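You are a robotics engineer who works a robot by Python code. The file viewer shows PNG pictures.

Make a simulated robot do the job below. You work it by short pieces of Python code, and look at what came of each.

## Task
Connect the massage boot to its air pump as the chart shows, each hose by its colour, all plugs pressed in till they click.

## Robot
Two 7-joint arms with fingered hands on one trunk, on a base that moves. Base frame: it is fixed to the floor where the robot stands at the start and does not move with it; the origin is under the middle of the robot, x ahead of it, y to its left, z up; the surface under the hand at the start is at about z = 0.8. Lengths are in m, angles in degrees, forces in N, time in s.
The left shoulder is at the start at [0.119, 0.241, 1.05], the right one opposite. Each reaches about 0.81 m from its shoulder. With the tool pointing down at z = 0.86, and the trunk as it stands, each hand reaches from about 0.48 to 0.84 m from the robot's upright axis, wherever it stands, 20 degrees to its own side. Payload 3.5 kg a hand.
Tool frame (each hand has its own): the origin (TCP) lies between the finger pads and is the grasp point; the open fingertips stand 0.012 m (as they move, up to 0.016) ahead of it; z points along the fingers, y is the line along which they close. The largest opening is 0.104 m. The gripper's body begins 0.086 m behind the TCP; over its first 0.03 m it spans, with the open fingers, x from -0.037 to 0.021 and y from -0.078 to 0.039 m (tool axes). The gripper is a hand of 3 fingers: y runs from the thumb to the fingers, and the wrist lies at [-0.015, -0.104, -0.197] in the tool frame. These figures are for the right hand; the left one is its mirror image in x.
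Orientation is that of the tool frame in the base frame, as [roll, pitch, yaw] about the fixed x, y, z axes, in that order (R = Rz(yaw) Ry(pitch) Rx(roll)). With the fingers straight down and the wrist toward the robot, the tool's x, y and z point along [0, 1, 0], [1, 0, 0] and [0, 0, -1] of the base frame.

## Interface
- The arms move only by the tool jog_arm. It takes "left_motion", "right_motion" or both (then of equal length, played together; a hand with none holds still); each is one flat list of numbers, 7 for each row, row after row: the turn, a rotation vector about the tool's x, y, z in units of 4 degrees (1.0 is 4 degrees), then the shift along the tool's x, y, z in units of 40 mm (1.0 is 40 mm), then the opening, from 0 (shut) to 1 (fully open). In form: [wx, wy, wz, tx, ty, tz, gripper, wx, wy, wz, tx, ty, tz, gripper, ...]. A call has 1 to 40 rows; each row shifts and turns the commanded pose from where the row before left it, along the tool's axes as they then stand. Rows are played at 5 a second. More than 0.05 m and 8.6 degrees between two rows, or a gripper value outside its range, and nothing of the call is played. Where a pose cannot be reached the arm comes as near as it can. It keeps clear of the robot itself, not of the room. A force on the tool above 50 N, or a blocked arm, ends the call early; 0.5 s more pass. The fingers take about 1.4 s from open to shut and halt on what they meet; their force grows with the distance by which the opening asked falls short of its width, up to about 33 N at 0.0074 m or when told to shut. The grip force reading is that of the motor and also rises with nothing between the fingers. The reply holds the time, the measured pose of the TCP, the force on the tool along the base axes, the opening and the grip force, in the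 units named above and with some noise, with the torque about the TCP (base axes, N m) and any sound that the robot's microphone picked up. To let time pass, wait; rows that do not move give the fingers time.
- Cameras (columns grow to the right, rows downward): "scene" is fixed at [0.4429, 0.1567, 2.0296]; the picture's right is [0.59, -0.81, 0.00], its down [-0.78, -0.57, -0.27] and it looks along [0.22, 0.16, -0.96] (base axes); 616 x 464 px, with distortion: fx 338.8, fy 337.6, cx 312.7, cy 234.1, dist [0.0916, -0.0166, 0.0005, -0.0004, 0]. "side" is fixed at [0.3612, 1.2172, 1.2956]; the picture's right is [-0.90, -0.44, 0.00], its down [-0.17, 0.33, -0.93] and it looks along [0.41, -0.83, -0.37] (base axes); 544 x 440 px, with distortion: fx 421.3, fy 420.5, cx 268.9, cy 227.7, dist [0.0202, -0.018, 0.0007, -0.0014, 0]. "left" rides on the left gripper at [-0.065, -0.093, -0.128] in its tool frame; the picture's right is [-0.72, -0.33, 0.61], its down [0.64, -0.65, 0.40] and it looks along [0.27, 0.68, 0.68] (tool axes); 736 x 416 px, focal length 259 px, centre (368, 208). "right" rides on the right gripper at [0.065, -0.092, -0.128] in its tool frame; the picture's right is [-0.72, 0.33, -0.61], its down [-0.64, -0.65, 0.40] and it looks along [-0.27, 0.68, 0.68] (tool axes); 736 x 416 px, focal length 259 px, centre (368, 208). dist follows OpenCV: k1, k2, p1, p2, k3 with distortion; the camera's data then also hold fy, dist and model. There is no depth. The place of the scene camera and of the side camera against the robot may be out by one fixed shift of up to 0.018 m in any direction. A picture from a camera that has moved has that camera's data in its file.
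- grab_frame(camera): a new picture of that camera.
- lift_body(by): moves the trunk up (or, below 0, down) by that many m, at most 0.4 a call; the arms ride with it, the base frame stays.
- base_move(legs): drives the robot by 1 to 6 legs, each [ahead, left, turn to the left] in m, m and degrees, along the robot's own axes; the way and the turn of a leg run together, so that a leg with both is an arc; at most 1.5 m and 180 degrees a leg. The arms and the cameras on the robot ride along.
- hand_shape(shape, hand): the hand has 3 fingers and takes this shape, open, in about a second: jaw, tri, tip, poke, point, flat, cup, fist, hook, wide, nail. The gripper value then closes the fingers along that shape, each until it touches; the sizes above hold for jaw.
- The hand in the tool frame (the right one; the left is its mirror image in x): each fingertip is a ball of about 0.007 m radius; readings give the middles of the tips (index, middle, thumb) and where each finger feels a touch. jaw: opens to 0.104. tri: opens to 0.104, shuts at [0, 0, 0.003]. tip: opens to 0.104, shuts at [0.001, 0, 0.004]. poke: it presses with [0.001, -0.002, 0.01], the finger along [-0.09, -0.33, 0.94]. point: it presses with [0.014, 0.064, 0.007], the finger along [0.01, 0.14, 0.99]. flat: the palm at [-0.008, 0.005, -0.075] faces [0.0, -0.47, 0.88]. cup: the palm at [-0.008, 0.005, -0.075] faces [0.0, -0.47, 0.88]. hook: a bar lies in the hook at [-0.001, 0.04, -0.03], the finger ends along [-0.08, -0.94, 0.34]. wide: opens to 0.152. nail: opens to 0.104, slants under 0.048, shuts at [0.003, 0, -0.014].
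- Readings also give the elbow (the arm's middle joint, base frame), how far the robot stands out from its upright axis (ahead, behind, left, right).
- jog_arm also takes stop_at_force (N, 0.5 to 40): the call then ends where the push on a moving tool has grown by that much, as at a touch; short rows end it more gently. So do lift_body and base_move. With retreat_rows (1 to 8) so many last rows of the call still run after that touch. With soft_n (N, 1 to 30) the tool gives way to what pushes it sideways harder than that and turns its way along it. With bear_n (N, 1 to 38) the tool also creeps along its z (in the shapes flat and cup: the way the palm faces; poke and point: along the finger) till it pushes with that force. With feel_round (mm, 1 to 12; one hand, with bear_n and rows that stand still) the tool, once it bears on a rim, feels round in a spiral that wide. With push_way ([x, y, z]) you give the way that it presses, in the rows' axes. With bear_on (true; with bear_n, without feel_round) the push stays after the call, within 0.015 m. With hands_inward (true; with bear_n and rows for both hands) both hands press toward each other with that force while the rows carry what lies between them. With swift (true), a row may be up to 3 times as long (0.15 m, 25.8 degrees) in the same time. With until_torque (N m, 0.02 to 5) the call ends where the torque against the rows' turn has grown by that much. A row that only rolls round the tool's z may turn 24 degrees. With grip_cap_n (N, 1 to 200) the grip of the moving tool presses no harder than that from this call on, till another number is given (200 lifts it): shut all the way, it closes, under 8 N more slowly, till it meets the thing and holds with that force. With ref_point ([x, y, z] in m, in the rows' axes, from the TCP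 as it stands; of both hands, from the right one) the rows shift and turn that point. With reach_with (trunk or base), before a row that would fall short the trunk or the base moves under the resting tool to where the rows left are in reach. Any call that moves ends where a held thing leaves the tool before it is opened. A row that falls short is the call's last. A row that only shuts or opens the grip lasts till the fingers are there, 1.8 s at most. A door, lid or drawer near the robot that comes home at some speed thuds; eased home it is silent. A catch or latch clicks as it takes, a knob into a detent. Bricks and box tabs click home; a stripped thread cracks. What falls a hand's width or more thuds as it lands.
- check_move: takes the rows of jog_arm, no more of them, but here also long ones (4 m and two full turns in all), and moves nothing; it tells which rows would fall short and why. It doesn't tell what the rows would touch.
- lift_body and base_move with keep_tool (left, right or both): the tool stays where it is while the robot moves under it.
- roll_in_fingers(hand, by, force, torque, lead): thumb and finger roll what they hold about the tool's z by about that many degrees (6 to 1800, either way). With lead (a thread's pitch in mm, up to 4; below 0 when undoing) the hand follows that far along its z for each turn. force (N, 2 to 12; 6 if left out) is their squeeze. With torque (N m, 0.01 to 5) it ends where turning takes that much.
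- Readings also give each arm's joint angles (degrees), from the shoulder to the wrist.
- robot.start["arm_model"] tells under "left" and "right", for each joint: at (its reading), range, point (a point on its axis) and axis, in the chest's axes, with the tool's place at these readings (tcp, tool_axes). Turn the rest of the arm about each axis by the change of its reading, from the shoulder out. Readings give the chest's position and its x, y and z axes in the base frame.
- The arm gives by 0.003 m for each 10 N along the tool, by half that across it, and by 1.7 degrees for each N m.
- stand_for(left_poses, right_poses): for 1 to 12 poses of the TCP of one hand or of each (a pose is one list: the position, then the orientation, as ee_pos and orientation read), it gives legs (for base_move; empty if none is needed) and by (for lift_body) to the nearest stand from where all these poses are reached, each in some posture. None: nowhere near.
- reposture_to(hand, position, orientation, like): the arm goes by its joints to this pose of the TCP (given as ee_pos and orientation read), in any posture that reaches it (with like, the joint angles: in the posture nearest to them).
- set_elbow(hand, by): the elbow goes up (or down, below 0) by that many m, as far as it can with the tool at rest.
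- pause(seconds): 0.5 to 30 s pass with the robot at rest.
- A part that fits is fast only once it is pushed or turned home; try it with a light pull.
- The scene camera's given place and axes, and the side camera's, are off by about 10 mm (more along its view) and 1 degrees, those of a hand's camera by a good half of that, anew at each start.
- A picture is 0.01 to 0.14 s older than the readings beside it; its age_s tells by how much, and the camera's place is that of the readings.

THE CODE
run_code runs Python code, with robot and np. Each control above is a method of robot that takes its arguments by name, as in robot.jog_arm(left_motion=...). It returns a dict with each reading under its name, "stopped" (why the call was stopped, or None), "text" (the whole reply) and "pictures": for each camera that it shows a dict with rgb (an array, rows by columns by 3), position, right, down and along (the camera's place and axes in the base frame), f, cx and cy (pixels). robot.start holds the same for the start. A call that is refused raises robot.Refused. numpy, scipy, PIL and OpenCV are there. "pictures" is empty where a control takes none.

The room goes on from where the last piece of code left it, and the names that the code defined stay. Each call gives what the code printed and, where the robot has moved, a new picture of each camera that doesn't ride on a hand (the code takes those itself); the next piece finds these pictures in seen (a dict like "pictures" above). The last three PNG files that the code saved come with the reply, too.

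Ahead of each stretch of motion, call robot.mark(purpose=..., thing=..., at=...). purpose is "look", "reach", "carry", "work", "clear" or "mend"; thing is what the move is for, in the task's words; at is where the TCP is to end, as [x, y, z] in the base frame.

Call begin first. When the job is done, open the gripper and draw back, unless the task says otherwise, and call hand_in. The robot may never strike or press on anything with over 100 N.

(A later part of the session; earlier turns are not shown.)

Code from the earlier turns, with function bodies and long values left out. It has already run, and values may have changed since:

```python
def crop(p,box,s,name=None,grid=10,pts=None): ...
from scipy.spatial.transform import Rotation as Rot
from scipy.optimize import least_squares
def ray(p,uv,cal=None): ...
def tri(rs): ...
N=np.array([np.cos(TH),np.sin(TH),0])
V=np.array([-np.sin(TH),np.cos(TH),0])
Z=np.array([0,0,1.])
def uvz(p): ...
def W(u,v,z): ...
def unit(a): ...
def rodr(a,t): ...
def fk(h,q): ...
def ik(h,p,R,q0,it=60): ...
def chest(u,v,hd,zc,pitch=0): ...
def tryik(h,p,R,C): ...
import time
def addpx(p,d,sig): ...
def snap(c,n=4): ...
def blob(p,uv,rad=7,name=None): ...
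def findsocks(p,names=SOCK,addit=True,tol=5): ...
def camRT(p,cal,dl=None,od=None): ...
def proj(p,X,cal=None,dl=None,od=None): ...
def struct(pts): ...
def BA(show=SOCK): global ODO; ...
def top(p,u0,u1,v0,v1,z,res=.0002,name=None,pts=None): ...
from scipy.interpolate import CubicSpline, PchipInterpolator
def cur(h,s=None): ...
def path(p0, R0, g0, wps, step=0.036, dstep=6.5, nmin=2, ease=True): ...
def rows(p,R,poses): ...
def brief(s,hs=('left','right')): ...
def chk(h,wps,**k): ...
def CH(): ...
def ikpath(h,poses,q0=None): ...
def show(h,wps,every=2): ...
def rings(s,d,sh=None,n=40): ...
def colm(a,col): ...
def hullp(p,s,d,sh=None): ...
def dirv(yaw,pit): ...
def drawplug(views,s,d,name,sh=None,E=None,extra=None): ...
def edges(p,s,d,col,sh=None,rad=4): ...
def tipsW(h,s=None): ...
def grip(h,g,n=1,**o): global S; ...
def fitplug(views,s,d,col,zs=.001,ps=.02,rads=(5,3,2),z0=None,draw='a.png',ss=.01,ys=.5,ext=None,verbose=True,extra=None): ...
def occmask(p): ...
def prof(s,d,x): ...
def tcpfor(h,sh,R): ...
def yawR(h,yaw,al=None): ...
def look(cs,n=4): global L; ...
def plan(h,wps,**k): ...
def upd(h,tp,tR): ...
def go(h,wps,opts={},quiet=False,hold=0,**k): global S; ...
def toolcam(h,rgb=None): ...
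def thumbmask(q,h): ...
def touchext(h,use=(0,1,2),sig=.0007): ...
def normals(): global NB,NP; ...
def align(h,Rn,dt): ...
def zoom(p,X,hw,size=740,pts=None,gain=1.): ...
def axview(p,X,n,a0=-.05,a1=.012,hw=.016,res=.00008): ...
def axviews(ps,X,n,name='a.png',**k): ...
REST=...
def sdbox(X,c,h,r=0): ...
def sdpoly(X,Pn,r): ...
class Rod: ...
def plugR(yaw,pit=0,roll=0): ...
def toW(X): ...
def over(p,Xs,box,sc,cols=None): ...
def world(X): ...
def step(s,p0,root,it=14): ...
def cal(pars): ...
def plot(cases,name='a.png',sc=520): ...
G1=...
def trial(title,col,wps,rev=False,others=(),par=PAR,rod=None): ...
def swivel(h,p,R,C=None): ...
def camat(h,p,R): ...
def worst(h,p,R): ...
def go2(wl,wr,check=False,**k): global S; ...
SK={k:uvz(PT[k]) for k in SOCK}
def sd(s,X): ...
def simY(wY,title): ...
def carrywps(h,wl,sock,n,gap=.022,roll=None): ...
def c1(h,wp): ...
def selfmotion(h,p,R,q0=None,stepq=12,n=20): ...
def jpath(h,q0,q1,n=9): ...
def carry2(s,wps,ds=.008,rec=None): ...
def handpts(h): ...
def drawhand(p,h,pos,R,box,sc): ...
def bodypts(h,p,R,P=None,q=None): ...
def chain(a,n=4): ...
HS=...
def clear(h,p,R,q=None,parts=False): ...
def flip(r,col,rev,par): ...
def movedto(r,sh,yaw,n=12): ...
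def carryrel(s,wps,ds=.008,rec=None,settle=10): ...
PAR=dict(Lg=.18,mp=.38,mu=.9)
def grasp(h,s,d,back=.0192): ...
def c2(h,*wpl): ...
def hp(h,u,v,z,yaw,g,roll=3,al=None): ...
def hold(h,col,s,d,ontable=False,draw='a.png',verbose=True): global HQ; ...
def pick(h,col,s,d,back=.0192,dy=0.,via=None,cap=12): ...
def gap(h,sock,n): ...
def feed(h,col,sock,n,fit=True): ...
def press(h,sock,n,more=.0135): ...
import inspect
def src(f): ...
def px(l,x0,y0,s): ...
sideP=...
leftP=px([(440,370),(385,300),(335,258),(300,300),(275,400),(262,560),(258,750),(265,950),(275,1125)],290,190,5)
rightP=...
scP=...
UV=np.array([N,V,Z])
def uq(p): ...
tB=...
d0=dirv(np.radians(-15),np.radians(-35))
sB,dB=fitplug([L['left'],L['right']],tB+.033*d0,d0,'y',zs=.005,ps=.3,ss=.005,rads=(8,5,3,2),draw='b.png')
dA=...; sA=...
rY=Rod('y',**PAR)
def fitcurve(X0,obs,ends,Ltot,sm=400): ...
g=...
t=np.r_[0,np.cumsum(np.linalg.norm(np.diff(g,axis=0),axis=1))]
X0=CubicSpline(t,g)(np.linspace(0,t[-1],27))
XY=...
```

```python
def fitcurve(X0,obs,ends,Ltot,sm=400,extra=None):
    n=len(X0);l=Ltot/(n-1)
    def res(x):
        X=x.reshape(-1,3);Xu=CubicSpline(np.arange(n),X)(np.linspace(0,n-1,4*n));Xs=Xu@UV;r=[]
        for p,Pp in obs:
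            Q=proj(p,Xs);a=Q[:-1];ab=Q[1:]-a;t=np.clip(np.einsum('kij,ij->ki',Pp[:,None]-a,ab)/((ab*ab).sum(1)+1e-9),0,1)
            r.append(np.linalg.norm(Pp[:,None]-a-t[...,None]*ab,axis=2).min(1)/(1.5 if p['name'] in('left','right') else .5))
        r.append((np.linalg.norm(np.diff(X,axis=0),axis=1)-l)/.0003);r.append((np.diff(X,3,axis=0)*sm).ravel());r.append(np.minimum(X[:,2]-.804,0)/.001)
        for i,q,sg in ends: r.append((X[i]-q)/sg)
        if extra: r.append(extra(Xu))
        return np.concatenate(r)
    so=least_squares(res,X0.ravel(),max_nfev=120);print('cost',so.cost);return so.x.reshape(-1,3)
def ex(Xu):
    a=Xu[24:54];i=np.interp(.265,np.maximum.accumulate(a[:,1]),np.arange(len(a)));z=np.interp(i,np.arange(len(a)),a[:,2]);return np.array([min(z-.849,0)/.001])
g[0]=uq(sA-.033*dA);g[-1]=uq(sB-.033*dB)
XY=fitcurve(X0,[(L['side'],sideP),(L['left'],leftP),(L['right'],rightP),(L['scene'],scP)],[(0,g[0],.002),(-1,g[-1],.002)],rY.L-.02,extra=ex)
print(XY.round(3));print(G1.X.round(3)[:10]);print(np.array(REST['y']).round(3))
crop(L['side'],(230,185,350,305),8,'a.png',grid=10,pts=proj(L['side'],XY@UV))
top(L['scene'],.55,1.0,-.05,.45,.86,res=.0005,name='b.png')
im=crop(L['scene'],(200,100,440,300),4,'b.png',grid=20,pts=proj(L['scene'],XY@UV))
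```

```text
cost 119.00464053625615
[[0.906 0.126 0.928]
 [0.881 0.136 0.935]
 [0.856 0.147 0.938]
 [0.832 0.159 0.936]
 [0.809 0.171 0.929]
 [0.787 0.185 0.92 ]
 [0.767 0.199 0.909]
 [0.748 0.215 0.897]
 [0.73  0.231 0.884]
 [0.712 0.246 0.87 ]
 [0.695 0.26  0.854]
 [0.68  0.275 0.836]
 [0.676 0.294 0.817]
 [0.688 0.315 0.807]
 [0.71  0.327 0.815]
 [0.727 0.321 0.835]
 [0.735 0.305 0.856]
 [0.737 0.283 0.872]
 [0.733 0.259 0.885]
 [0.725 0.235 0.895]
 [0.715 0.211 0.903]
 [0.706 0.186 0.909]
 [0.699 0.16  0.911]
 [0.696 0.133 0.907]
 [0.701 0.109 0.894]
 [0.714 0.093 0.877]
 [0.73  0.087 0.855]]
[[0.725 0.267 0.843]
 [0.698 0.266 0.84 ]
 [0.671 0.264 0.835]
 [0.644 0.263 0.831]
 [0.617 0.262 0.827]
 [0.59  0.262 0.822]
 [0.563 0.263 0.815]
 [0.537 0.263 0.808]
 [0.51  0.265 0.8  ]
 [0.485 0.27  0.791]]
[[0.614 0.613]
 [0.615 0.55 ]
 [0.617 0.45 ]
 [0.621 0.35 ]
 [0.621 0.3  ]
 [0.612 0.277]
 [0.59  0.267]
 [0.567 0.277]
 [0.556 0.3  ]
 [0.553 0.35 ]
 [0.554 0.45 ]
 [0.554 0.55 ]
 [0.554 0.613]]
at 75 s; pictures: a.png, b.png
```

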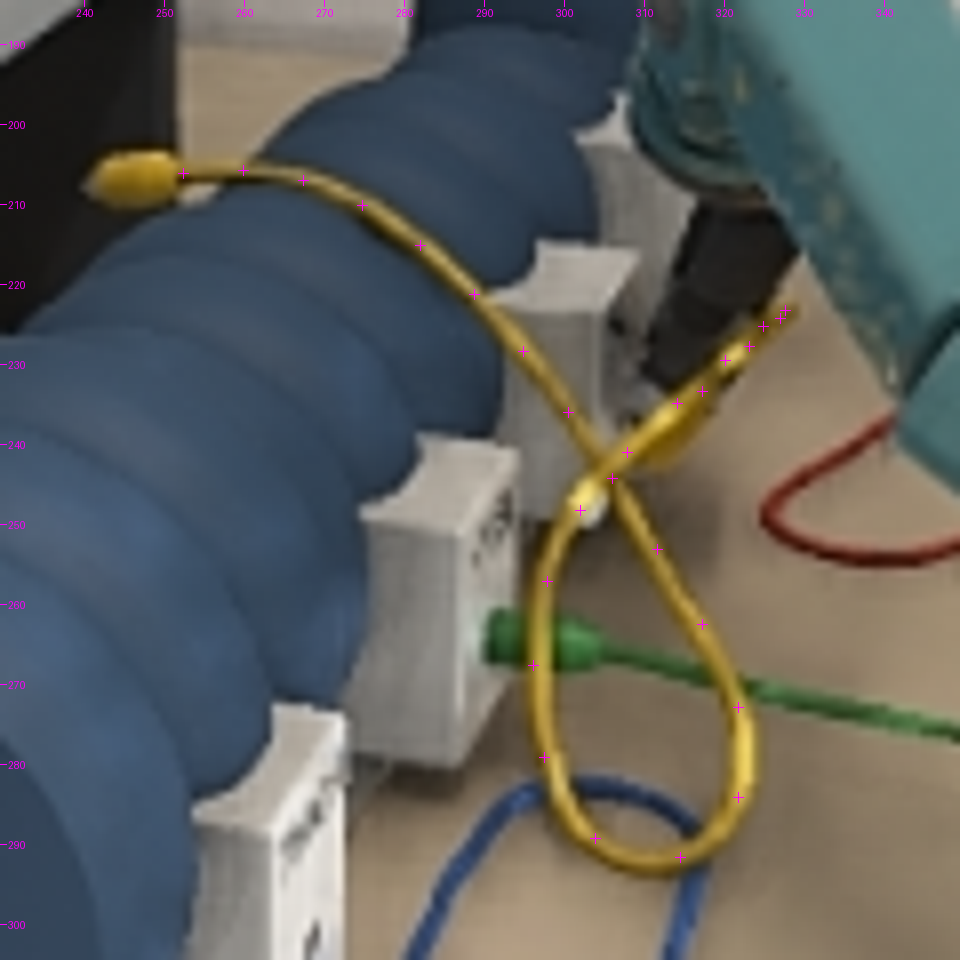

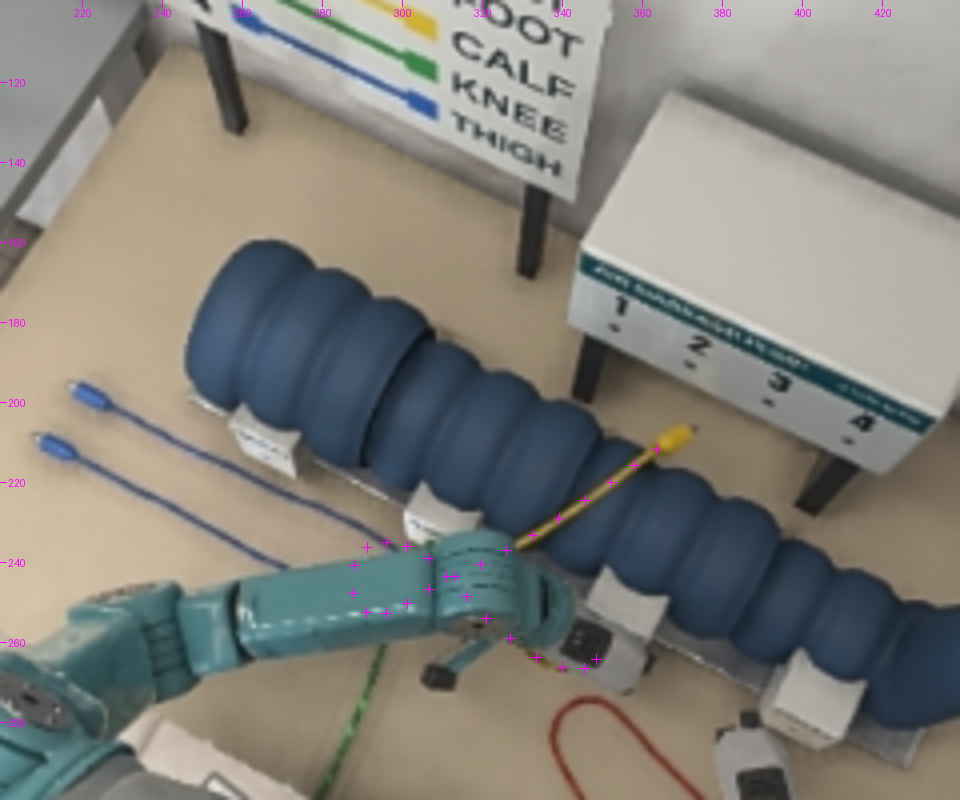

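```python
def skewm(e):
    S_=np.zeros(e.shape[:-1]+(3,3));S_[...,0,1]=-e[...,2];S_[...,0,2]=e[...,1];S_[...,1,0]=e[...,2];S_[...,1,2]=-e[...,0];S_[...,2,0]=-e[...,1];S_[...,2,1]=e[...,0];return S_
def expm3(w):
    th=np.linalg.norm(w,axis=-1)[...,None,None]+1e-12;K=skewm(w);return np.eye(3)+np.sin(th)/th*K+(1-np.cos(th))/th**2*K@K
def logm3(R):
    v=np.stack([R[...,2,1]-R[...,1,2],R[...,0,2]-R[...,2,0],R[...,1,0]-R[...,0,1]],-1)/2;s=np.linalg.norm(v,axis=-1);c=(np.trace(R,axis1=-2,axis2=-1)-1)/2
    return v*(np.arctan2(s,c)/(s+1e-12))[...,None]
def segseg(p,d1,q,d2):
    r=p-q;a=(d1*d1).sum(1);e=(d2*d2).sum(1);f=(d2*r).sum(1);c=(d1*r).sum(1);b=(d1*d2).sum(1);den=a*e-b*b+1e-14
    s=np.clip((b*f-c*e)/den,0,1);t=np.clip((b*s+f)/e,0,1);s=np.clip((b*t-c)/a,0,1);return s,t
def world2(X):
    return world(X)+[sdbox(X,np.array([1.034,.063,1.042]),np.array([.08,.182,.067]))]
from scipy.linalg import cho_factor,cho_solve
class Sim:
    n=26
    def __init__(s,cols,Lg=.18,mp=.38,mu=.9):
        s.cols=list(cols);s.mu=mu;m=s.m=s.n+2;s.nr=len(cols);s.p=[];Rs=[];ls=[];s.grips={};s.hands=[];s.static=[]
        for c in cols:
            Pn=np.array(REST[c]);t=np.r_[0,np.cumsum(np.linalg.norm(np.diff(Pn,axis=0),axis=1))];X=np.c_[CubicSpline(t,Pn)(np.linspace(0,t[-1],s.n+1)),np.full(s.n+1,.8035)]
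            X=np.vstack([X[0]+unit(X[0]-X[1])*.033,X,X[-1]+unit(X[-1]-X[-2])*.033]);X[[0,1,-1,-2],2]=.809;X[[2,-3],2]=.807
            D=np.diff(X,axis=0);ls.append(np.linalg.norm(D,axis=1));Rs.append([Rod.fr(d) for d in D]);s.p.append(X[0])
        s.p=np.array(s.p);s.R=np.array(Rs);s.l=np.array(ls);s.rest=s.R[:,:-1].transpose(0,1,3,2)@s.R[:,1:]
        s.k=np.repeat((Lg**3/s.l[:,5])[:,None],m-1,1);s.k[:,[0,-1]]*=2
        s.mass=s.l.copy();s.mass[:,[0,-1]]=mp;s.lrad=np.full((s.nr,m),.0035);s.lrad[:,[0,-1]]=.009
        sp=[(0,-.3,.004),(0,.05,.009),(0,.7,.009)]+[(j,t,.0035) for j in range(1,m-1) for t in(.25,.75)]+[(m-1,.3,.009),(m-1,.95,.009),(m-1,1.3,.004)]
        s.si=np.array([(r*m+j) for r in range(s.nr) for j,t,_ in sp]);s.st=np.tile([t for j,t,_ in sp],s.nr);s.sr=np.tile([r for j,t,r in sp],s.nr);s.fl={}
        I,J=np.triu_indices(s.nr*m,1);k=(I//m!=J//m)|(J-I>3);s.PI,s.PJ=I[k],J[k]
    def geo(s,p=None,R=None):
        p=s.p if p is None else p;R=s.R if R is None else R;E=R[...,0]*s.l[...,None];X=p[:,None]+np.cumsum(E,1)-E;return X.reshape(-1,3),E.reshape(-1,3)
    def X(s,c):
        r=s.cols.index(c);X,E=s.geo();X=X[r*s.m:(r+1)*s.m];return np.vstack([X,X[-1]+E[(r+1)*s.m-1]])
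    def jac(s,E,li,t):
        m=s.m;M=s.nr*m;j=np.arange(M);Wt=((j[None]<li[:,None])&(j[None]//m==li[:,None]//m)).astype(float);Wt[np.arange(len(li)),li]=t
        J=np.zeros((len(li),3,s.nr+M,3));J[:,:,s.nr:]=-Wt[:,None,:,None]*skewm(E).transpose(1,0,2)[None];J[np.arange(len(li)),:,li//m]=np.eye(3);return J.reshape(len(li),3,-1)
    def contacts(s,X,E,mg=.004):
        Pp=X[s.si]+s.st[:,None]*E[s.si];out=[]
        free=np.ones(len(Pp),bool)
        for g in s.grips.values():
            if g.get('sock'): free&=s.si!=g['i']
        C=world2(Pp)+[sdpoly(Pp,o,r) for o,r in s.static+s.hands]
        for k,(d,g) in enumerate(C):
            a=np.nonzero((s.sr-d>-mg)&free)[0];out.append((s.si[a],s.st[a],np.full(len(a),-1),np.zeros(len(a)),g[a],(s.sr-d)[a],k*1000+a))
        Mi=X+E/2;k=((Mi[s.PI]-Mi[s.PJ])**2).sum(1)<.045**2;I,J=s.PI[k],s.PJ[k];a,b=segseg(X[I],E[I],X[J],E[J]);D=X[I]+a[:,None]*E[I]-X[J]-b[:,None]*E[J];d=np.linalg.norm(D,axis=1)+1e-9
        pe=s.lrad.ravel()[I]+s.lrad.ravel()[J]-d;k=pe>-mg;out.append((I[k],a[k],J[k],b[k],D[k]/d[k,None],pe[k],100000+I[k]*200+J[k]))
        return [np.concatenate(x) for x in zip(*out)]
    def step(s,it=12,KV=.2,KC=400.,pull=None):
        m=s.m;M=s.nr*m;nd=3*(s.nr+M);Xp,Ep=s.geo();p,R=s.p.copy(),s.R.copy();eps=1.5e-4;al_=np.arange(M);hf=np.full(M,.5);ms=s.mass.ravel();Mp=Xp+Ep/2;Rp=R.copy()
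        I,a,J,b,g,pe,key=s.contacts(Xp,Ep,0);fl=np.clip(pe,0,.003)*KC*s.mu;fl=np.array([.5*f+.5*s.fl.get(k,min(f,.05)) for f,k in zip(fl,key)]);s.fl=dict(zip(key,fl))
        two=(J>=0)[:,None];PT_=np.eye(3)-g[:,:,None]*g[:,None,:];rel=lambda X,E:X[I]+a[:,None]*E[I]-two*(X[J]+b[:,None]*E[J]);r0=rel(Xp,Ep);KS=2e-3
        def EN(p,R):
            X,E=s.geo(p,R);ph=logm3(R[:,1:]@(R[:,:-1]@s.rest).transpose(0,1,3,2));dx=X+E/2-Mp;dt=np.einsum('kij,kj->ki',PT_,rel(X,E)-r0);nt=np.sqrt((dt*dt).sum(1)+eps**2);C=s.contacts(X,E);sp=logm3(R@Rp.transpose(0,1,3,2))
            e=.5*(s.k*(ph*ph).sum(2)).sum()+ms@(X+E/2)[:,2]+.5*KV*(dx*dx).sum()+fl@nt+.5*KC*(np.maximum(C[5],0)**2).sum()+.5*KS*(sp*sp).sum();gs=[]
            if pull is not None: e+=.5*pull[1]*((X+E/2-pull[0])**2).sum()
            for G in s.grips.values():
                i=G['i'];ep=X[i]+G['t']*E[i]-G['p'];er=logm3(R.reshape(-1,3,3)[i]@G['R'].T);e+=.5*600*ep@ep+.5*er@G['K']@er;gs.append((ep,er))
            return e,X,E,ph,dx,dt,nt,C,gs,sp
        cu=EN(p,R)
        for _ in range(it):
            e,X,E,ph,dx,dt,nt,C,gs,sp=cu;Jm=s.jac(E,al_,hf).reshape(-1,nd);G=KV*dx;G[:,2]+=ms;kk=KV
            if pull is not None: G+=pull[1]*(X+E/2-pull[0]);kk+=pull[1]
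            A=kk*Jm.T@Jm;bb=Jm.T@G.ravel();o=3*s.nr;ii=np.arange(o,nd);A[ii,ii]+=KS;bb[o:]+=KS*sp.ravel()
            li=(np.arange(s.nr)[:,None]*m+np.arange(m-1)).ravel();ix=(o+3*li[:,None]+np.arange(3)).ravel();kr=np.repeat(s.k.ravel(),3);t_=kr*ph.ravel()
            A[ix,ix]+=kr;A[ix+3,ix+3]+=kr;A[ix,ix+3]-=kr;A[ix+3,ix]-=kr;bb[ix]-=t_;bb[ix+3]+=t_
            def jr(I,a,J,b):
                Jx=s.jac(E,I,a);k=J>=0
                if k.any(): Jx[k]-=s.jac(E,J[k],b[k])
                return Jx
            if len(I):
                Jf=jr(I,a,J,b);w=fl/nt;Jt=(PT_@Jf).reshape(-1,nd);A+=Jt.T@(Jt*np.repeat(w,3)[:,None]);bb+=Jt.T@(w[:,None]*dt).ravel()
            for Gp,(ep,er) in zip(s.grips.values(),gs):
                Jg=s.jac(E,np.array([Gp['i']]),np.array([Gp['t']]))[0];A+=600*Jg.T@Jg;bb+=600*Jg.T@ep;q=slice(o+3*Gp['i'],o+3*Gp['i']+3);A[q,q]+=Gp['K'];bb[q]+=Gp['K']@er;Gp['M']=Gp['K']@er;Gp['F']=600*ep
            pe=C[5];Jc=np.einsum('ki,kij->kj',C[4],jr(*C[:4])) if len(pe) else np.zeros((0,nd));act=pe>0
            for _ in range(4):
                dq=-cho_solve(cho_factor(A+KC*Jc[act].T@Jc[act],check_finite=False),bb-KC*Jc[act].T@pe[act],check_finite=False);a2=pe-Jc@dq>0
                if (a2==act).all(): break
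                act=a2
            mx=np.abs(Jm@dq).max();sc=min(1,.004/mx,.3/np.abs(dq[o:]).max())
            for al in(1,.4,.12,.03):
                d=(sc*al*dq).reshape(-1,3);p2=p+d[:s.nr];R2=expm3(d[s.nr:]).reshape(s.nr,m,3,3)@R;c2=EN(p2,R2)
                if c2[0]<e: p,R,cu=p2,R2,c2;break
            else: break
            if mx<4e-5: break
        s.p,s.R=p,R;return np.abs(cu[4]).max()
    def settle(s,n=60,tol=2e-4):
        for i in range(n):
            if s.step()<tol and i>4: break
        return s
    def plug(s,c,e):
        X=s.X(c);sh,t=(X[0],X[1]) if e=='A' else (X[-1],X[-2]);return sh,unit(sh-t)
    def desc(s,c,e):
        sh,d=s.plug(c,e);return '%s%s %s yaw %.0f pitch %.0f'%(c,e,np.round(sh,3),np.degrees(np.arctan2(d[1],d[0])),np.degrees(np.arcsin(d[2])))
    def grab(s,c,e,name=None,t=None,K=3.,sock=False):
        j={'A':0,'B':s.m-1}.get(e,e);i=s.cols.index(c)*s.m+j;t=t if t is not None else {'A':0.,'B':1.}.get(e,.5);X,E=s.geo()
        s.grips[name or c+str(e)]=dict(i=i,t=t,p=X[i]+t*E[i],R=s.R.reshape(-1,3,3)[i].copy(),K=K*np.eye(3),sock=sock,sg=-1 if e!='B' else 1);return s
    def move(s,name,wps,ds=.006,rec=None,hinge=None,hand=None):
        G=s.grips[name];d=G['sg']*G['R'][:,0];R0=Rot.from_euler('ZY',[np.arctan2(d[1],d[0]),-np.arcsin(d[2])]).as_matrix();E0=G['R'].copy();log=[]
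        RR=lambda y,p=0,r=0:Rot.from_euler('ZYX',[y,-p,r],degrees=True).as_matrix()
        for q,Q,_ in path(G['p'],R0,0,[(np.array(w[:3]),RR(*w[3:]),0) for w in wps],step=ds,dstep=2.5,ease=False):
            G['p']=q;G['R']=Q@R0.T@E0
            if hinge is not None: G['K']=3*np.eye(3)-(3-hinge)*np.outer(Q[:,1],Q[:,1])
            if hand: s.hands=hand(q,Q)
            s.step();log.append(np.r_[q,Q.T@G['M']*100,Q.T@G['F']])
            if rec is not None: rec.append([(c,s.X(c),2) for c in s.cols])
        s.settle(12);log.append(np.r_[q,Q.T@G['M']*100,Q.T@G['F']]);s.log=np.array(log);return s
    def setshape(s,c,Xn):
        r=s.cols.index(c);D=np.diff(Xn,axis=0);R=[Rod.fr(D[0])]
        for j in range(1,s.m):
            a=R[-1][:,0];b=unit(D[j]);x=np.cross(a,b);R.append(expm3(x/(np.linalg.norm(x)+1e-12)*np.arctan2(np.linalg.norm(x),a@b))@R[-1])
        R=np.array(R);best=None
        def f(th):
            Q=R@expm3(th[:,None]*[1.,0,0]);return (logm3(Q[1:]@(Q[:-1]@s.rest[r]).transpose(0,2,1))).ravel()
        for t0 in np.arange(0,6.28,1.57):
            so=least_squares(f,np.full(s.m,t0))
            if best is None or so.cost<best.cost: best=so
        s.R[r]=R@expm3(best.x[:,None]*[1.,0,0]);s.p[r]=Xn[0];return s
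    def case(s,t=''): return (t,[(c,s.X(c),3) for c in s.cols])
print({c:np.array(REST[c])[[0,-1]].round(3).tolist() for c in REST},G1.X[[0,-1]],G1.X.shape)
crop(L['side'],(280,230,480,380),5,'a.png',grid=10,pts=proj(L['side'],G1.X@UV))
```

```text
{'g': [[0.633, -0.083], [0.553, -0.091]], 'r': [[0.622, -0.247], [0.558, -0.212]], 'y': [[0.614, 0.613], [0.554, 0.613]], 'b': [[0.737, 0.617], [0.678, 0.617]]} [[ 0.725   0.267   0.843 ]
 [ 0.5639 -0.0589  0.8072]] (28, 3)
at 75 s; pictures: a.png
```

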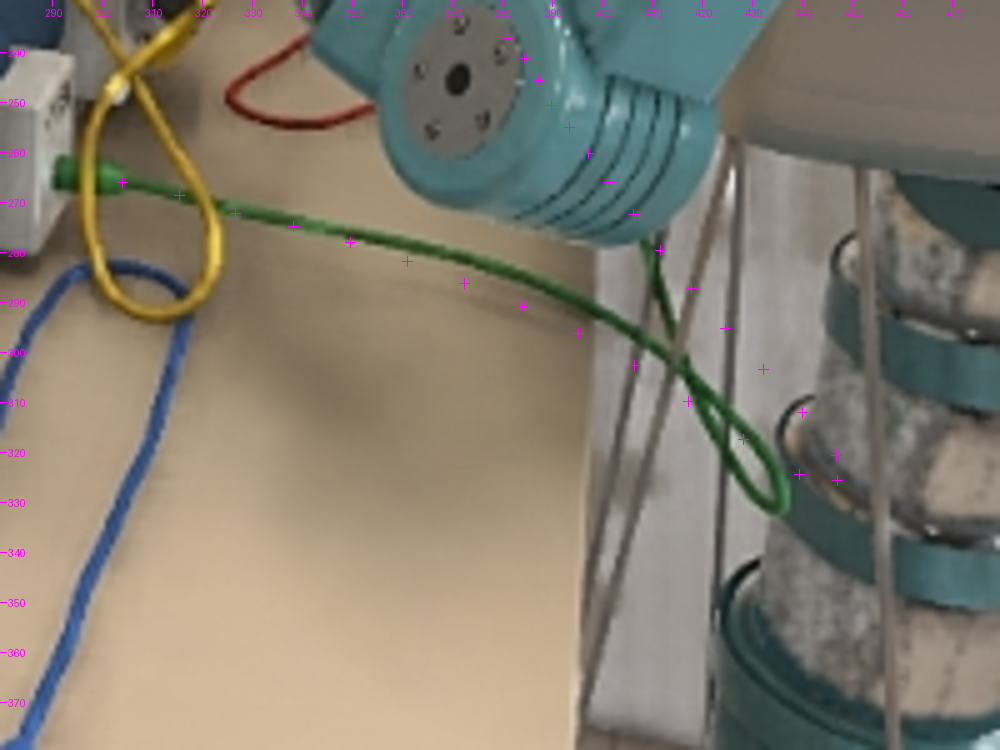

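```python
def resamp(Xp,l):
    t=np.r_[0,np.cumsum(np.linalg.norm(np.diff(Xp,axis=0),axis=1))];c=np.r_[0,np.cumsum(l)];return CubicSpline(t,Xp)(c/c[-1]*t[-1])
def mk(par,cols='gy'):
    s=Sim(cols,**par)
    Xg=np.vstack([SK['knee'],G1.X]);Xg[:,1]-=np.interp(np.arange(29),[0,2,9,16,28],[0,0,.018,.018,.012]);Xg[:,2]+=np.interp(np.arange(29),[0,2,7,16,22],[0,.001,.006,0,0]);s.setshape('g',resamp(Xg,s.l[0]))
    s.setshape('y',resamp(np.vstack([uq(sA),XY,uq(sB)]),s.l[1]))
    s.grab('g','A',sock=True);G=s.grips['gA'];d=-G['R'][:,0];x=np.cross(d,[1,0,0]);G['R']=expm3(x)@G['R'];G['p']=np.array(SK['knee'])
    s.grab('y','B');s.grips['yB']['p']=uq(sB)
    X,E=s.geo();tg=X+E/2
    for k in(30,30,10,10,3,3,1): s.step(pull=(tg,k))
    return s
t0=time.time();cs=[];SS=[]
for par in [PAR,dict(Lg=.2,mp=.38,mu=.9),dict(Lg=.18,mp=.25,mu=.9)]:
    s=mk(par);a=s.X('y').copy();s.settle(60);print(time.time()-t0,s.desc('y','A'),s.desc('g','B'),s.grips['yB']['M']*100,s.grips['yB']['F'],np.abs(s.X('y')-a).max());SS.append(s)
    cs.append((str(par),[('y',XY,1)]+s.case()[1]))
plot(cs,'a.png')
crop(L['side'],(230,185,450,345),5,'b.png',grid=10,pts=proj(L['side'],np.vstack([SS[0].X('y'),SS[0].X('g')])@UV))
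```

```text
1.7985024452209473 yA [0.908 0.079 0.923] yaw -39 pitch -12 gB [ 0.563 -0.074  0.808] yaw -67 pitch -1 [-2.418  -0.1702 -3.4642] [ 0.1517 -0.2603 -0.6648] 0.06927675067555727
3.573927164077759 yA [0.904 0.078 0.926] yaw -41 pitch -9 gB [ 0.563 -0.073  0.808] yaw -67 pitch -1 [-3.0372  0.7974 -4.5063] [ 0.2103 -0.3112 -0.7555] 0.10366177466033077
6.19188380241394 yA [0.849 0.09  0.947] yaw -42 pitch 24 gB [ 0.563 -0.074  0.809] yaw -67 pitch -1 [-4.1926 -2.6788 -3.5732] [ 0.1065 -0.059  -0.56  ] 0.10731780367806076
at 75 s; pictures: a.png, b.png
```

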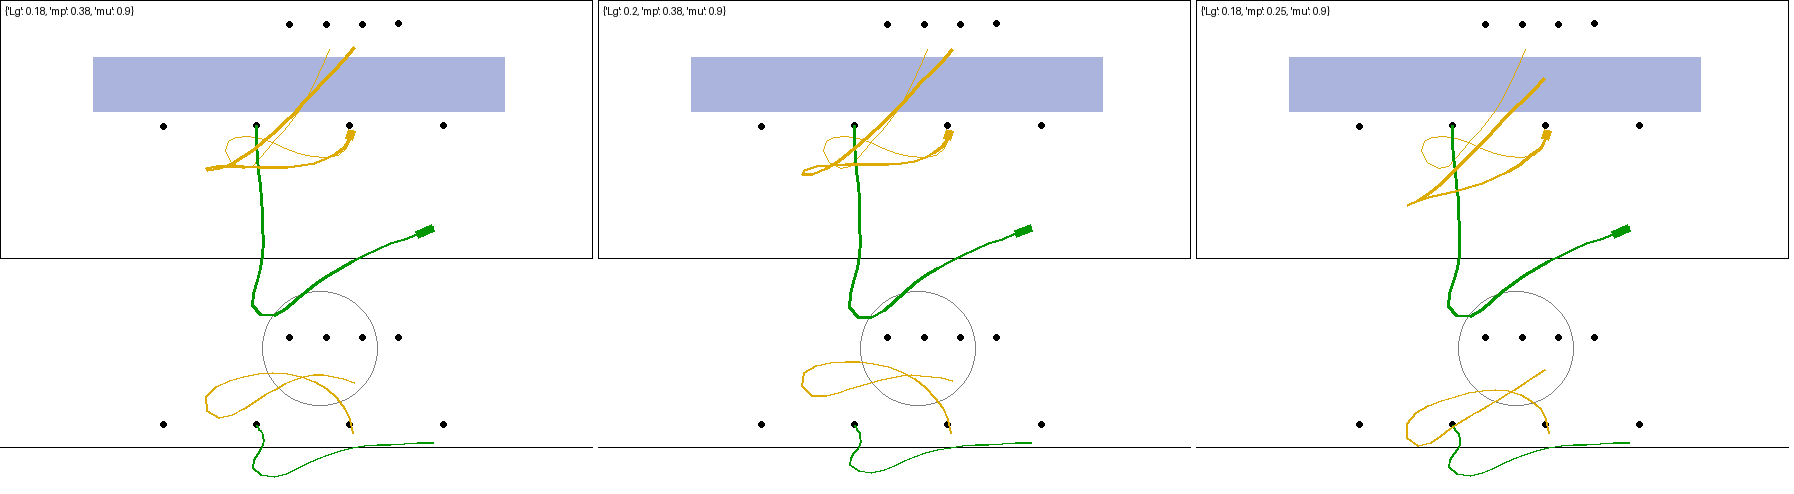

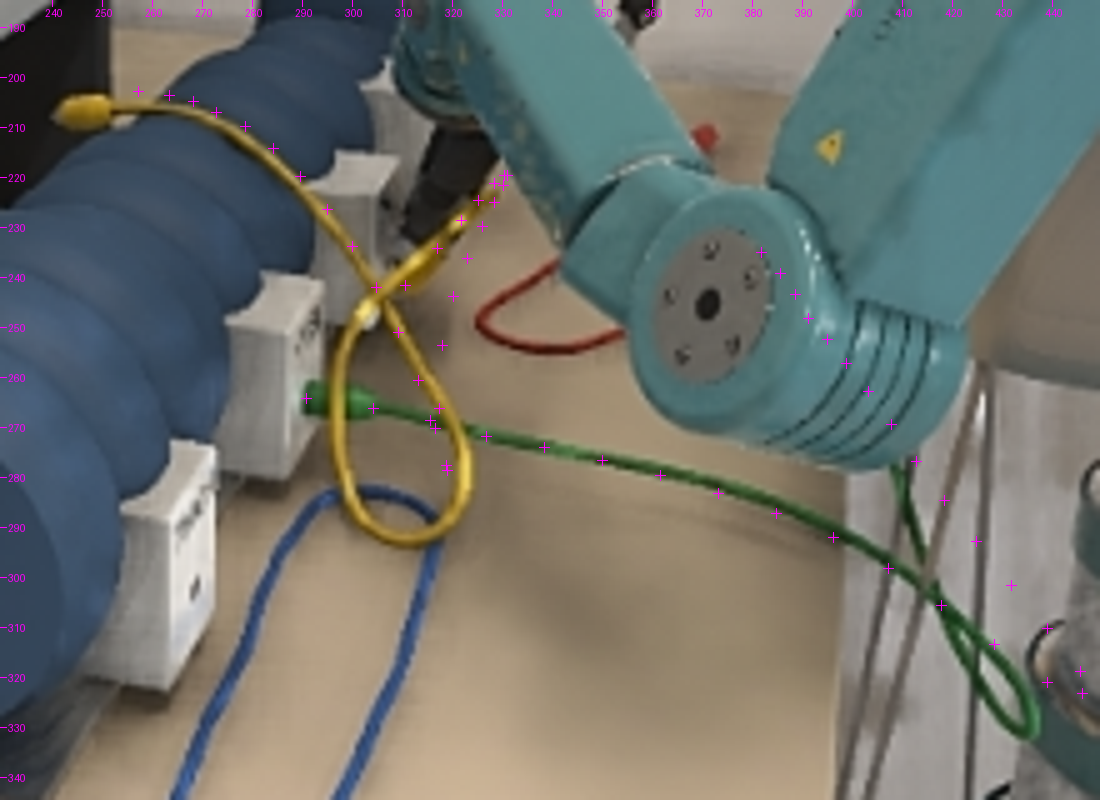

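```python
def obserr(X,obs):
    Xs=CubicSpline(np.arange(len(X)),X)(np.linspace(0,len(X)-1,100))@UV;r=[]
    for p,Pp in obs:
        Q=proj(p,Xs);a=Q[:-1];ab=Q[1:]-a;t=np.clip(np.einsum('kij,ij->ki',Pp[:,None]-a,ab)/((ab*ab).sum(1)+1e-9),0,1)
        r.append(round(float(np.linalg.norm(Pp[:,None]-a-t[...,None]*ab,axis=2).min(1).mean()),1))
    return r
OY=[(L['side'],sideP),(L['left'],leftP),(L['right'],rightP),(L['scene'],scP)]
def mk2(par,spin):
    s=mk(par);X,E=s.geo();tg=X+E/2;G=s.grips['yB'];R0=G['R'].copy()
    for a in np.linspace(0,spin,8): G['R']=R0@expm3(np.array([np.radians(a),0,0]));s.step(pull=(tg,5))
    for k in(5,3,3,1,1,.3,.3): s.step(pull=(tg,k))
    return s.settle(50)
cs=[];SS=[]
for spin in(-180,-135,-90,-45,45,90,135,180):
    s=mk2(PAR,spin);G=s.grips['yB'];print(spin,obserr(s.X('y'),OY),s.desc('y','A'),np.round(G['R'].T@G['M']*100,1),np.round(G['M']*100,1));SS.append(s)
    cs.append((str(spin),[('y',XY,1)]+s.case()[1]))
plot(cs,'a.png')
```

```text
-180 [7.4, 34.6, 5.1, 2.7] yA [0.909 0.089 0.926] yaw -38 pitch -11 [3.1 4.5 1.5] [-1.9  1.2 -5.2]
-135 [8.9, 27.3, 3.3, 2.7] yA [0.912 0.083 0.919] yaw -42 pitch -16 [ 2.5  4.  -2.5] [-2.4  0.8 -4.8]
-90 [8.7, 18.6, 3.0, 3.2] yA [0.909 0.079 0.92 ] yaw -44 pitch -16 [ 1.8  0.9 -4.9] [-3.   0.8 -4.3]
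-45 [8.6, 18.8, 4.0, 3.8] yA [0.908 0.077 0.92 ] yaw -44 pitch -16 [ 0.9 -3.  -4.4] [-3.7  1.1 -3.7]
45 [5.1, 15.6, 3.2, 3.7] yA [0.907 0.077 0.924] yaw -40 pitch -9 [ 1.  -1.8  3.4] [-2.7 -1.1 -2.7]
90 [5.2, 8.9, 3.3, 3.7] yA [0.909 0.076 0.922] yaw -41 pitch -10 [0.3 1.7 3.8] [-3.2 -1.5 -2.2]
135 [5.3, 9.9, 3.4, 4.0] yA [0.909 0.075 0.922] yaw -43 pitch -9 [-0.3  4.3  1.5] [-3.9 -1.8 -1.8]
180 [5.2, 19.3, 4.2, 4.3] yA [0.909 0.075 0.922] yaw -44 pitch -9 [-0.9  4.5 -2.1] [-4.5 -1.7 -1.5]
at 75 s; pictures: a.png
```

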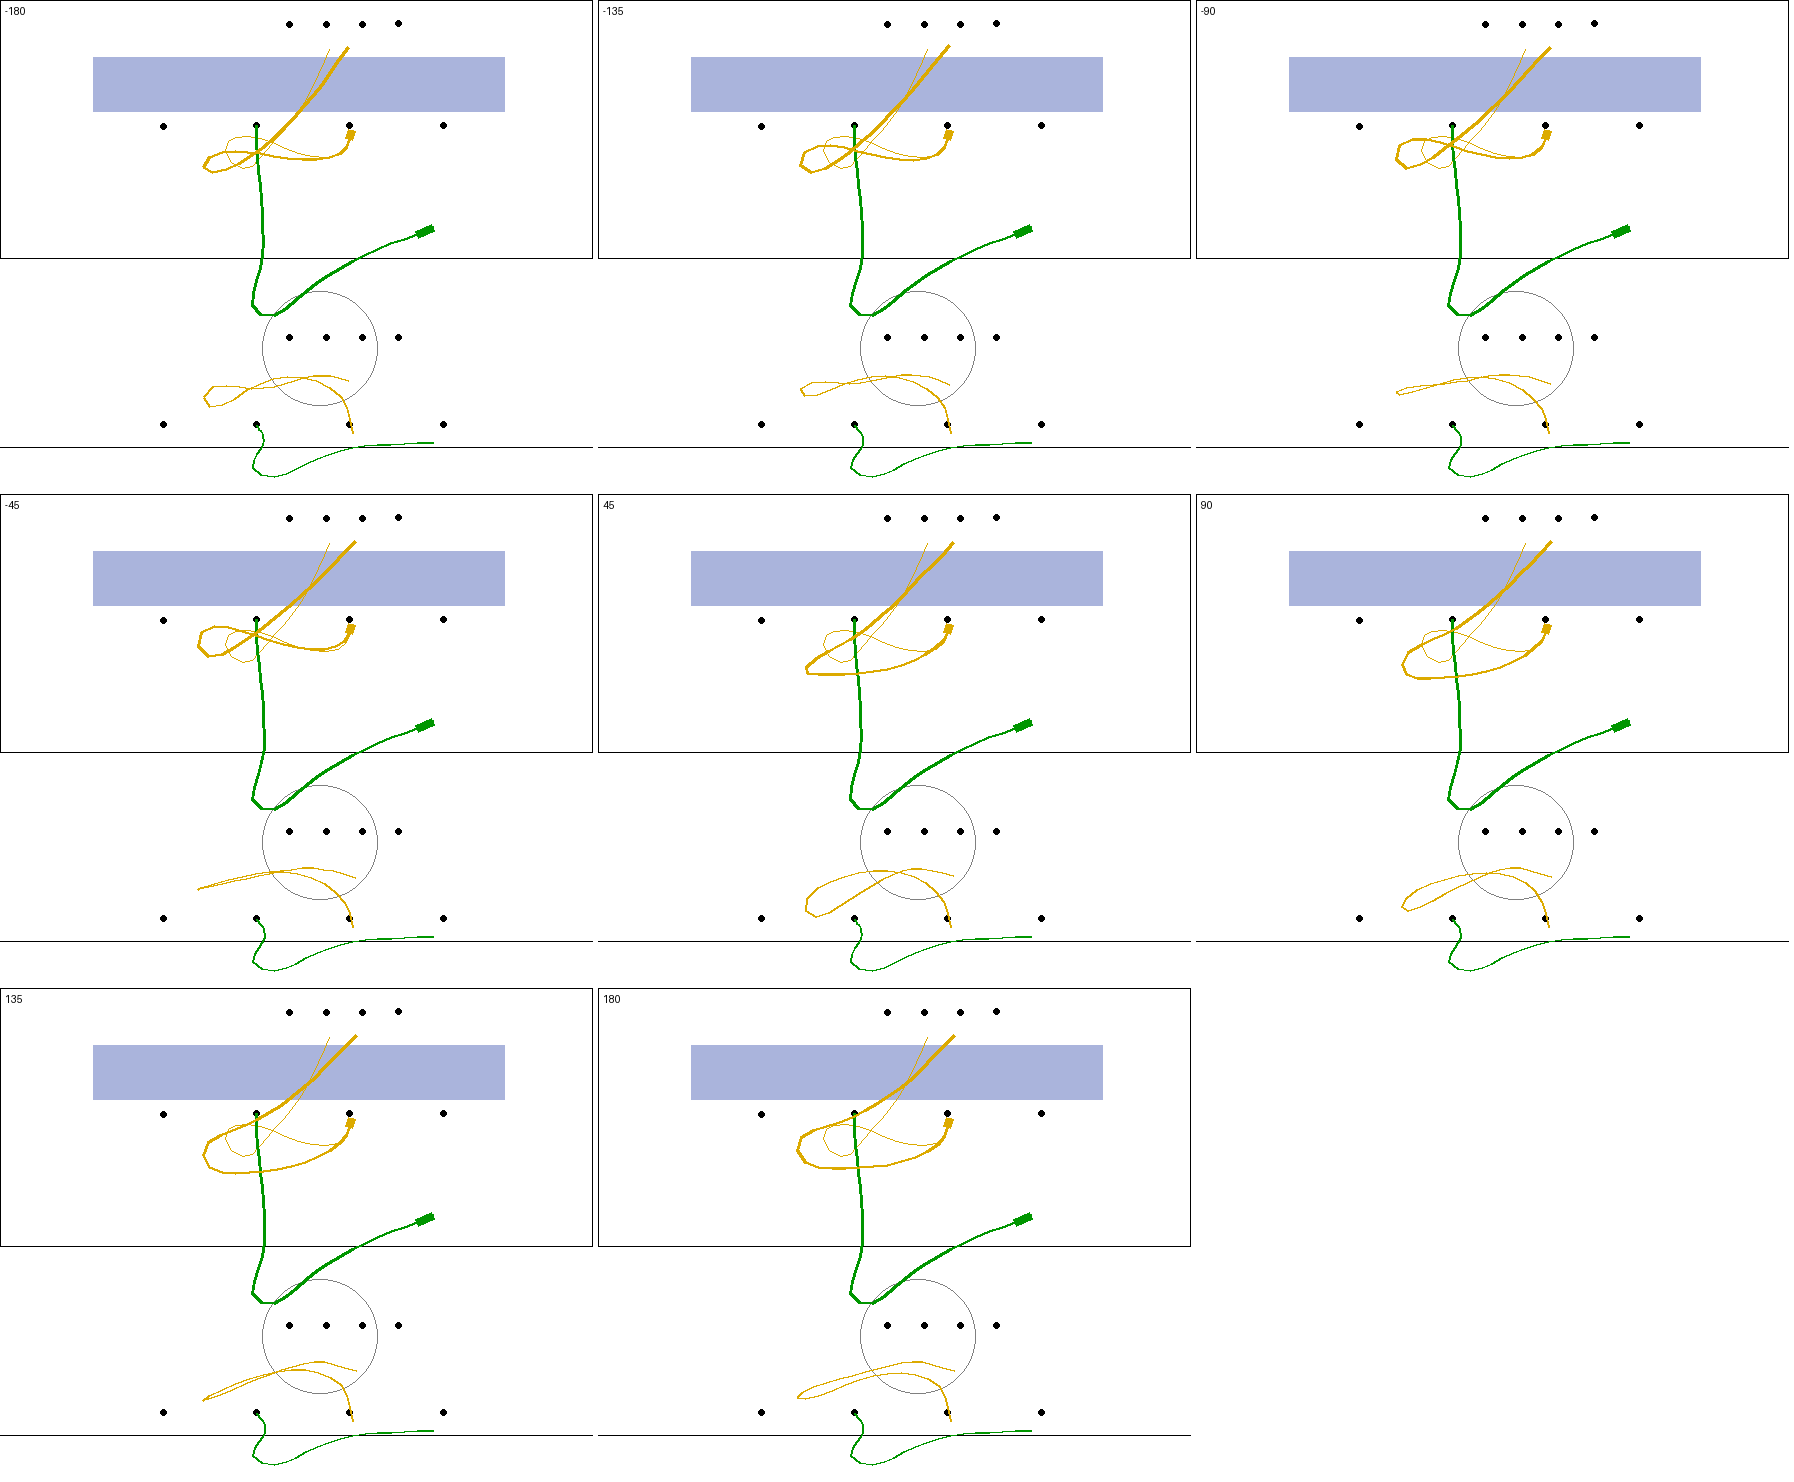

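```python
bp=np.array([[.85,.53,.888],[.85,.355,.882]]),np.array([[.85,.33,.876],[.85,.20,.876]]),np.array([[.85,.15,.868],[.85,.01,.868]]),np.array([[.85,-.02,.86],[.85,-.17,.86]])
def sdcyl(X,v0,v1,zc,r,rr=.012):
    D=X-[.85,0,zc];D[:,1]=0;rho=np.linalg.norm(D,axis=1)+1e-9;q=np.c_[rho-(r-rr),np.abs(X[:,1]-(v0+v1)/2)-((v1-v0)/2-rr)];o=np.maximum(q,0);n=np.linalg.norm(o,axis=1)+1e-12
    ins=n<1e-9;g2=o/n[:,None];g2[ins]=[1,0];g=g2[:,:1]*D/rho[:,None];g[:,1]=g2[:,1]*np.sign(X[:,1]-(v0+v1)/2);return np.where(ins,q.max(1),n)-rr,g
def world2(X):
    w=world(X);return [w[0],w[2],w[3],w[4],sdcyl(X,.345,.55,.885,.08),sdcyl(X,.172,.36,.877,.071),sdcyl(X,-.01,.19,.871,.064),sdcyl(X,-.2,.0,.862,.055),sdpoly(X,np.array([[.85,-.17,.86],[.85,-.19,.95]]),.04),sdbox(X,np.array([1.034,.063,1.042]),np.array([.08,.182,.067]))]
cs=[];RES=[]
for Lg,mp in[(.12,.1),(.14,.15),(.16,.25),(.18,.38)]:
  for spin in(-100,-50,0):
    s=mk2(dict(Lg=Lg,mp=mp,mu=1.),spin);G=s.grips['yB'];print(Lg,mp,spin,obserr(s.X('y'),OY),s.desc('y','A'),np.round(G['M']*100,1));RES.append(s)
    cs.append((str((Lg,spin)),[('y',XY,1)]+s.case()[1]))
plot(cs,'a.png',sc=450)
```

```text
0.12 0.1 -100 [2.7, 32.3, 5.6, 1.9] yA [0.923 0.102 0.938] yaw -31 pitch -4 [-0.1 -0.5 -0.5]
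0.12 0.1 -50 [1.8, 5.3, 1.9, 0.5] yA [0.931 0.104 0.934] yaw -28 pitch -8 [-0.6 -0.1 -0.9]
0.12 0.1 0 [1.9, 10.5, 2.7, 1.1] yA [0.932 0.103 0.934] yaw -28 pitch -9 [-1.1  0.  -0.9]
0.14 0.15 -100 [3.9, 19.3, 4.3, 2.4] yA [0.914 0.09  0.939] yaw -37 pitch -3 [-1.2 -0.4 -1.7]
0.14 0.15 -50 [2.5, 8.0, 2.5, 1.6] yA [0.919 0.094 0.939] yaw -34 pitch -5 [-1.1 -0.1 -1.6]
0.14 0.15 0 [5.0, 9.3, 2.4, 2.1] yA [0.917 0.091 0.936] yaw -33 pitch -5 [-1.3 -0.7 -1.5]
0.16 0.25 -100 [3.3, 5.3, 2.1, 1.9] yA [0.916 0.092 0.933] yaw -38 pitch -7 [-2.1  0.  -2.9]
0.16 0.25 -50 [2.9, 6.7, 1.6, 2.0] yA [0.916 0.091 0.935] yaw -37 pitch -7 [-2.2  0.  -2.8]
0.16 0.25 0 [4.6, 7.5, 2.1, 2.1] yA [0.918 0.092 0.933] yaw -33 pitch -6 [-1.6 -0.9 -2.3]
0.18 0.38 -100 [7.3, 18.8, 1.8, 2.0] yA [0.919 0.092 0.923] yaw -38 pitch -14 [-2.8  0.8 -4.3]
0.18 0.38 -50 [7.8, 18.5, 3.0, 2.8] yA [0.917 0.089 0.921] yaw -40 pitch -16 [-3.5  1.  -3.7]
0.18 0.38 0 [5.5, 22.6, 1.6, 1.8] yA [0.922 0.093 0.927] yaw -33 pitch -10 [-2.  -0.2 -3.2]
at 75 s; pictures: a.png
```

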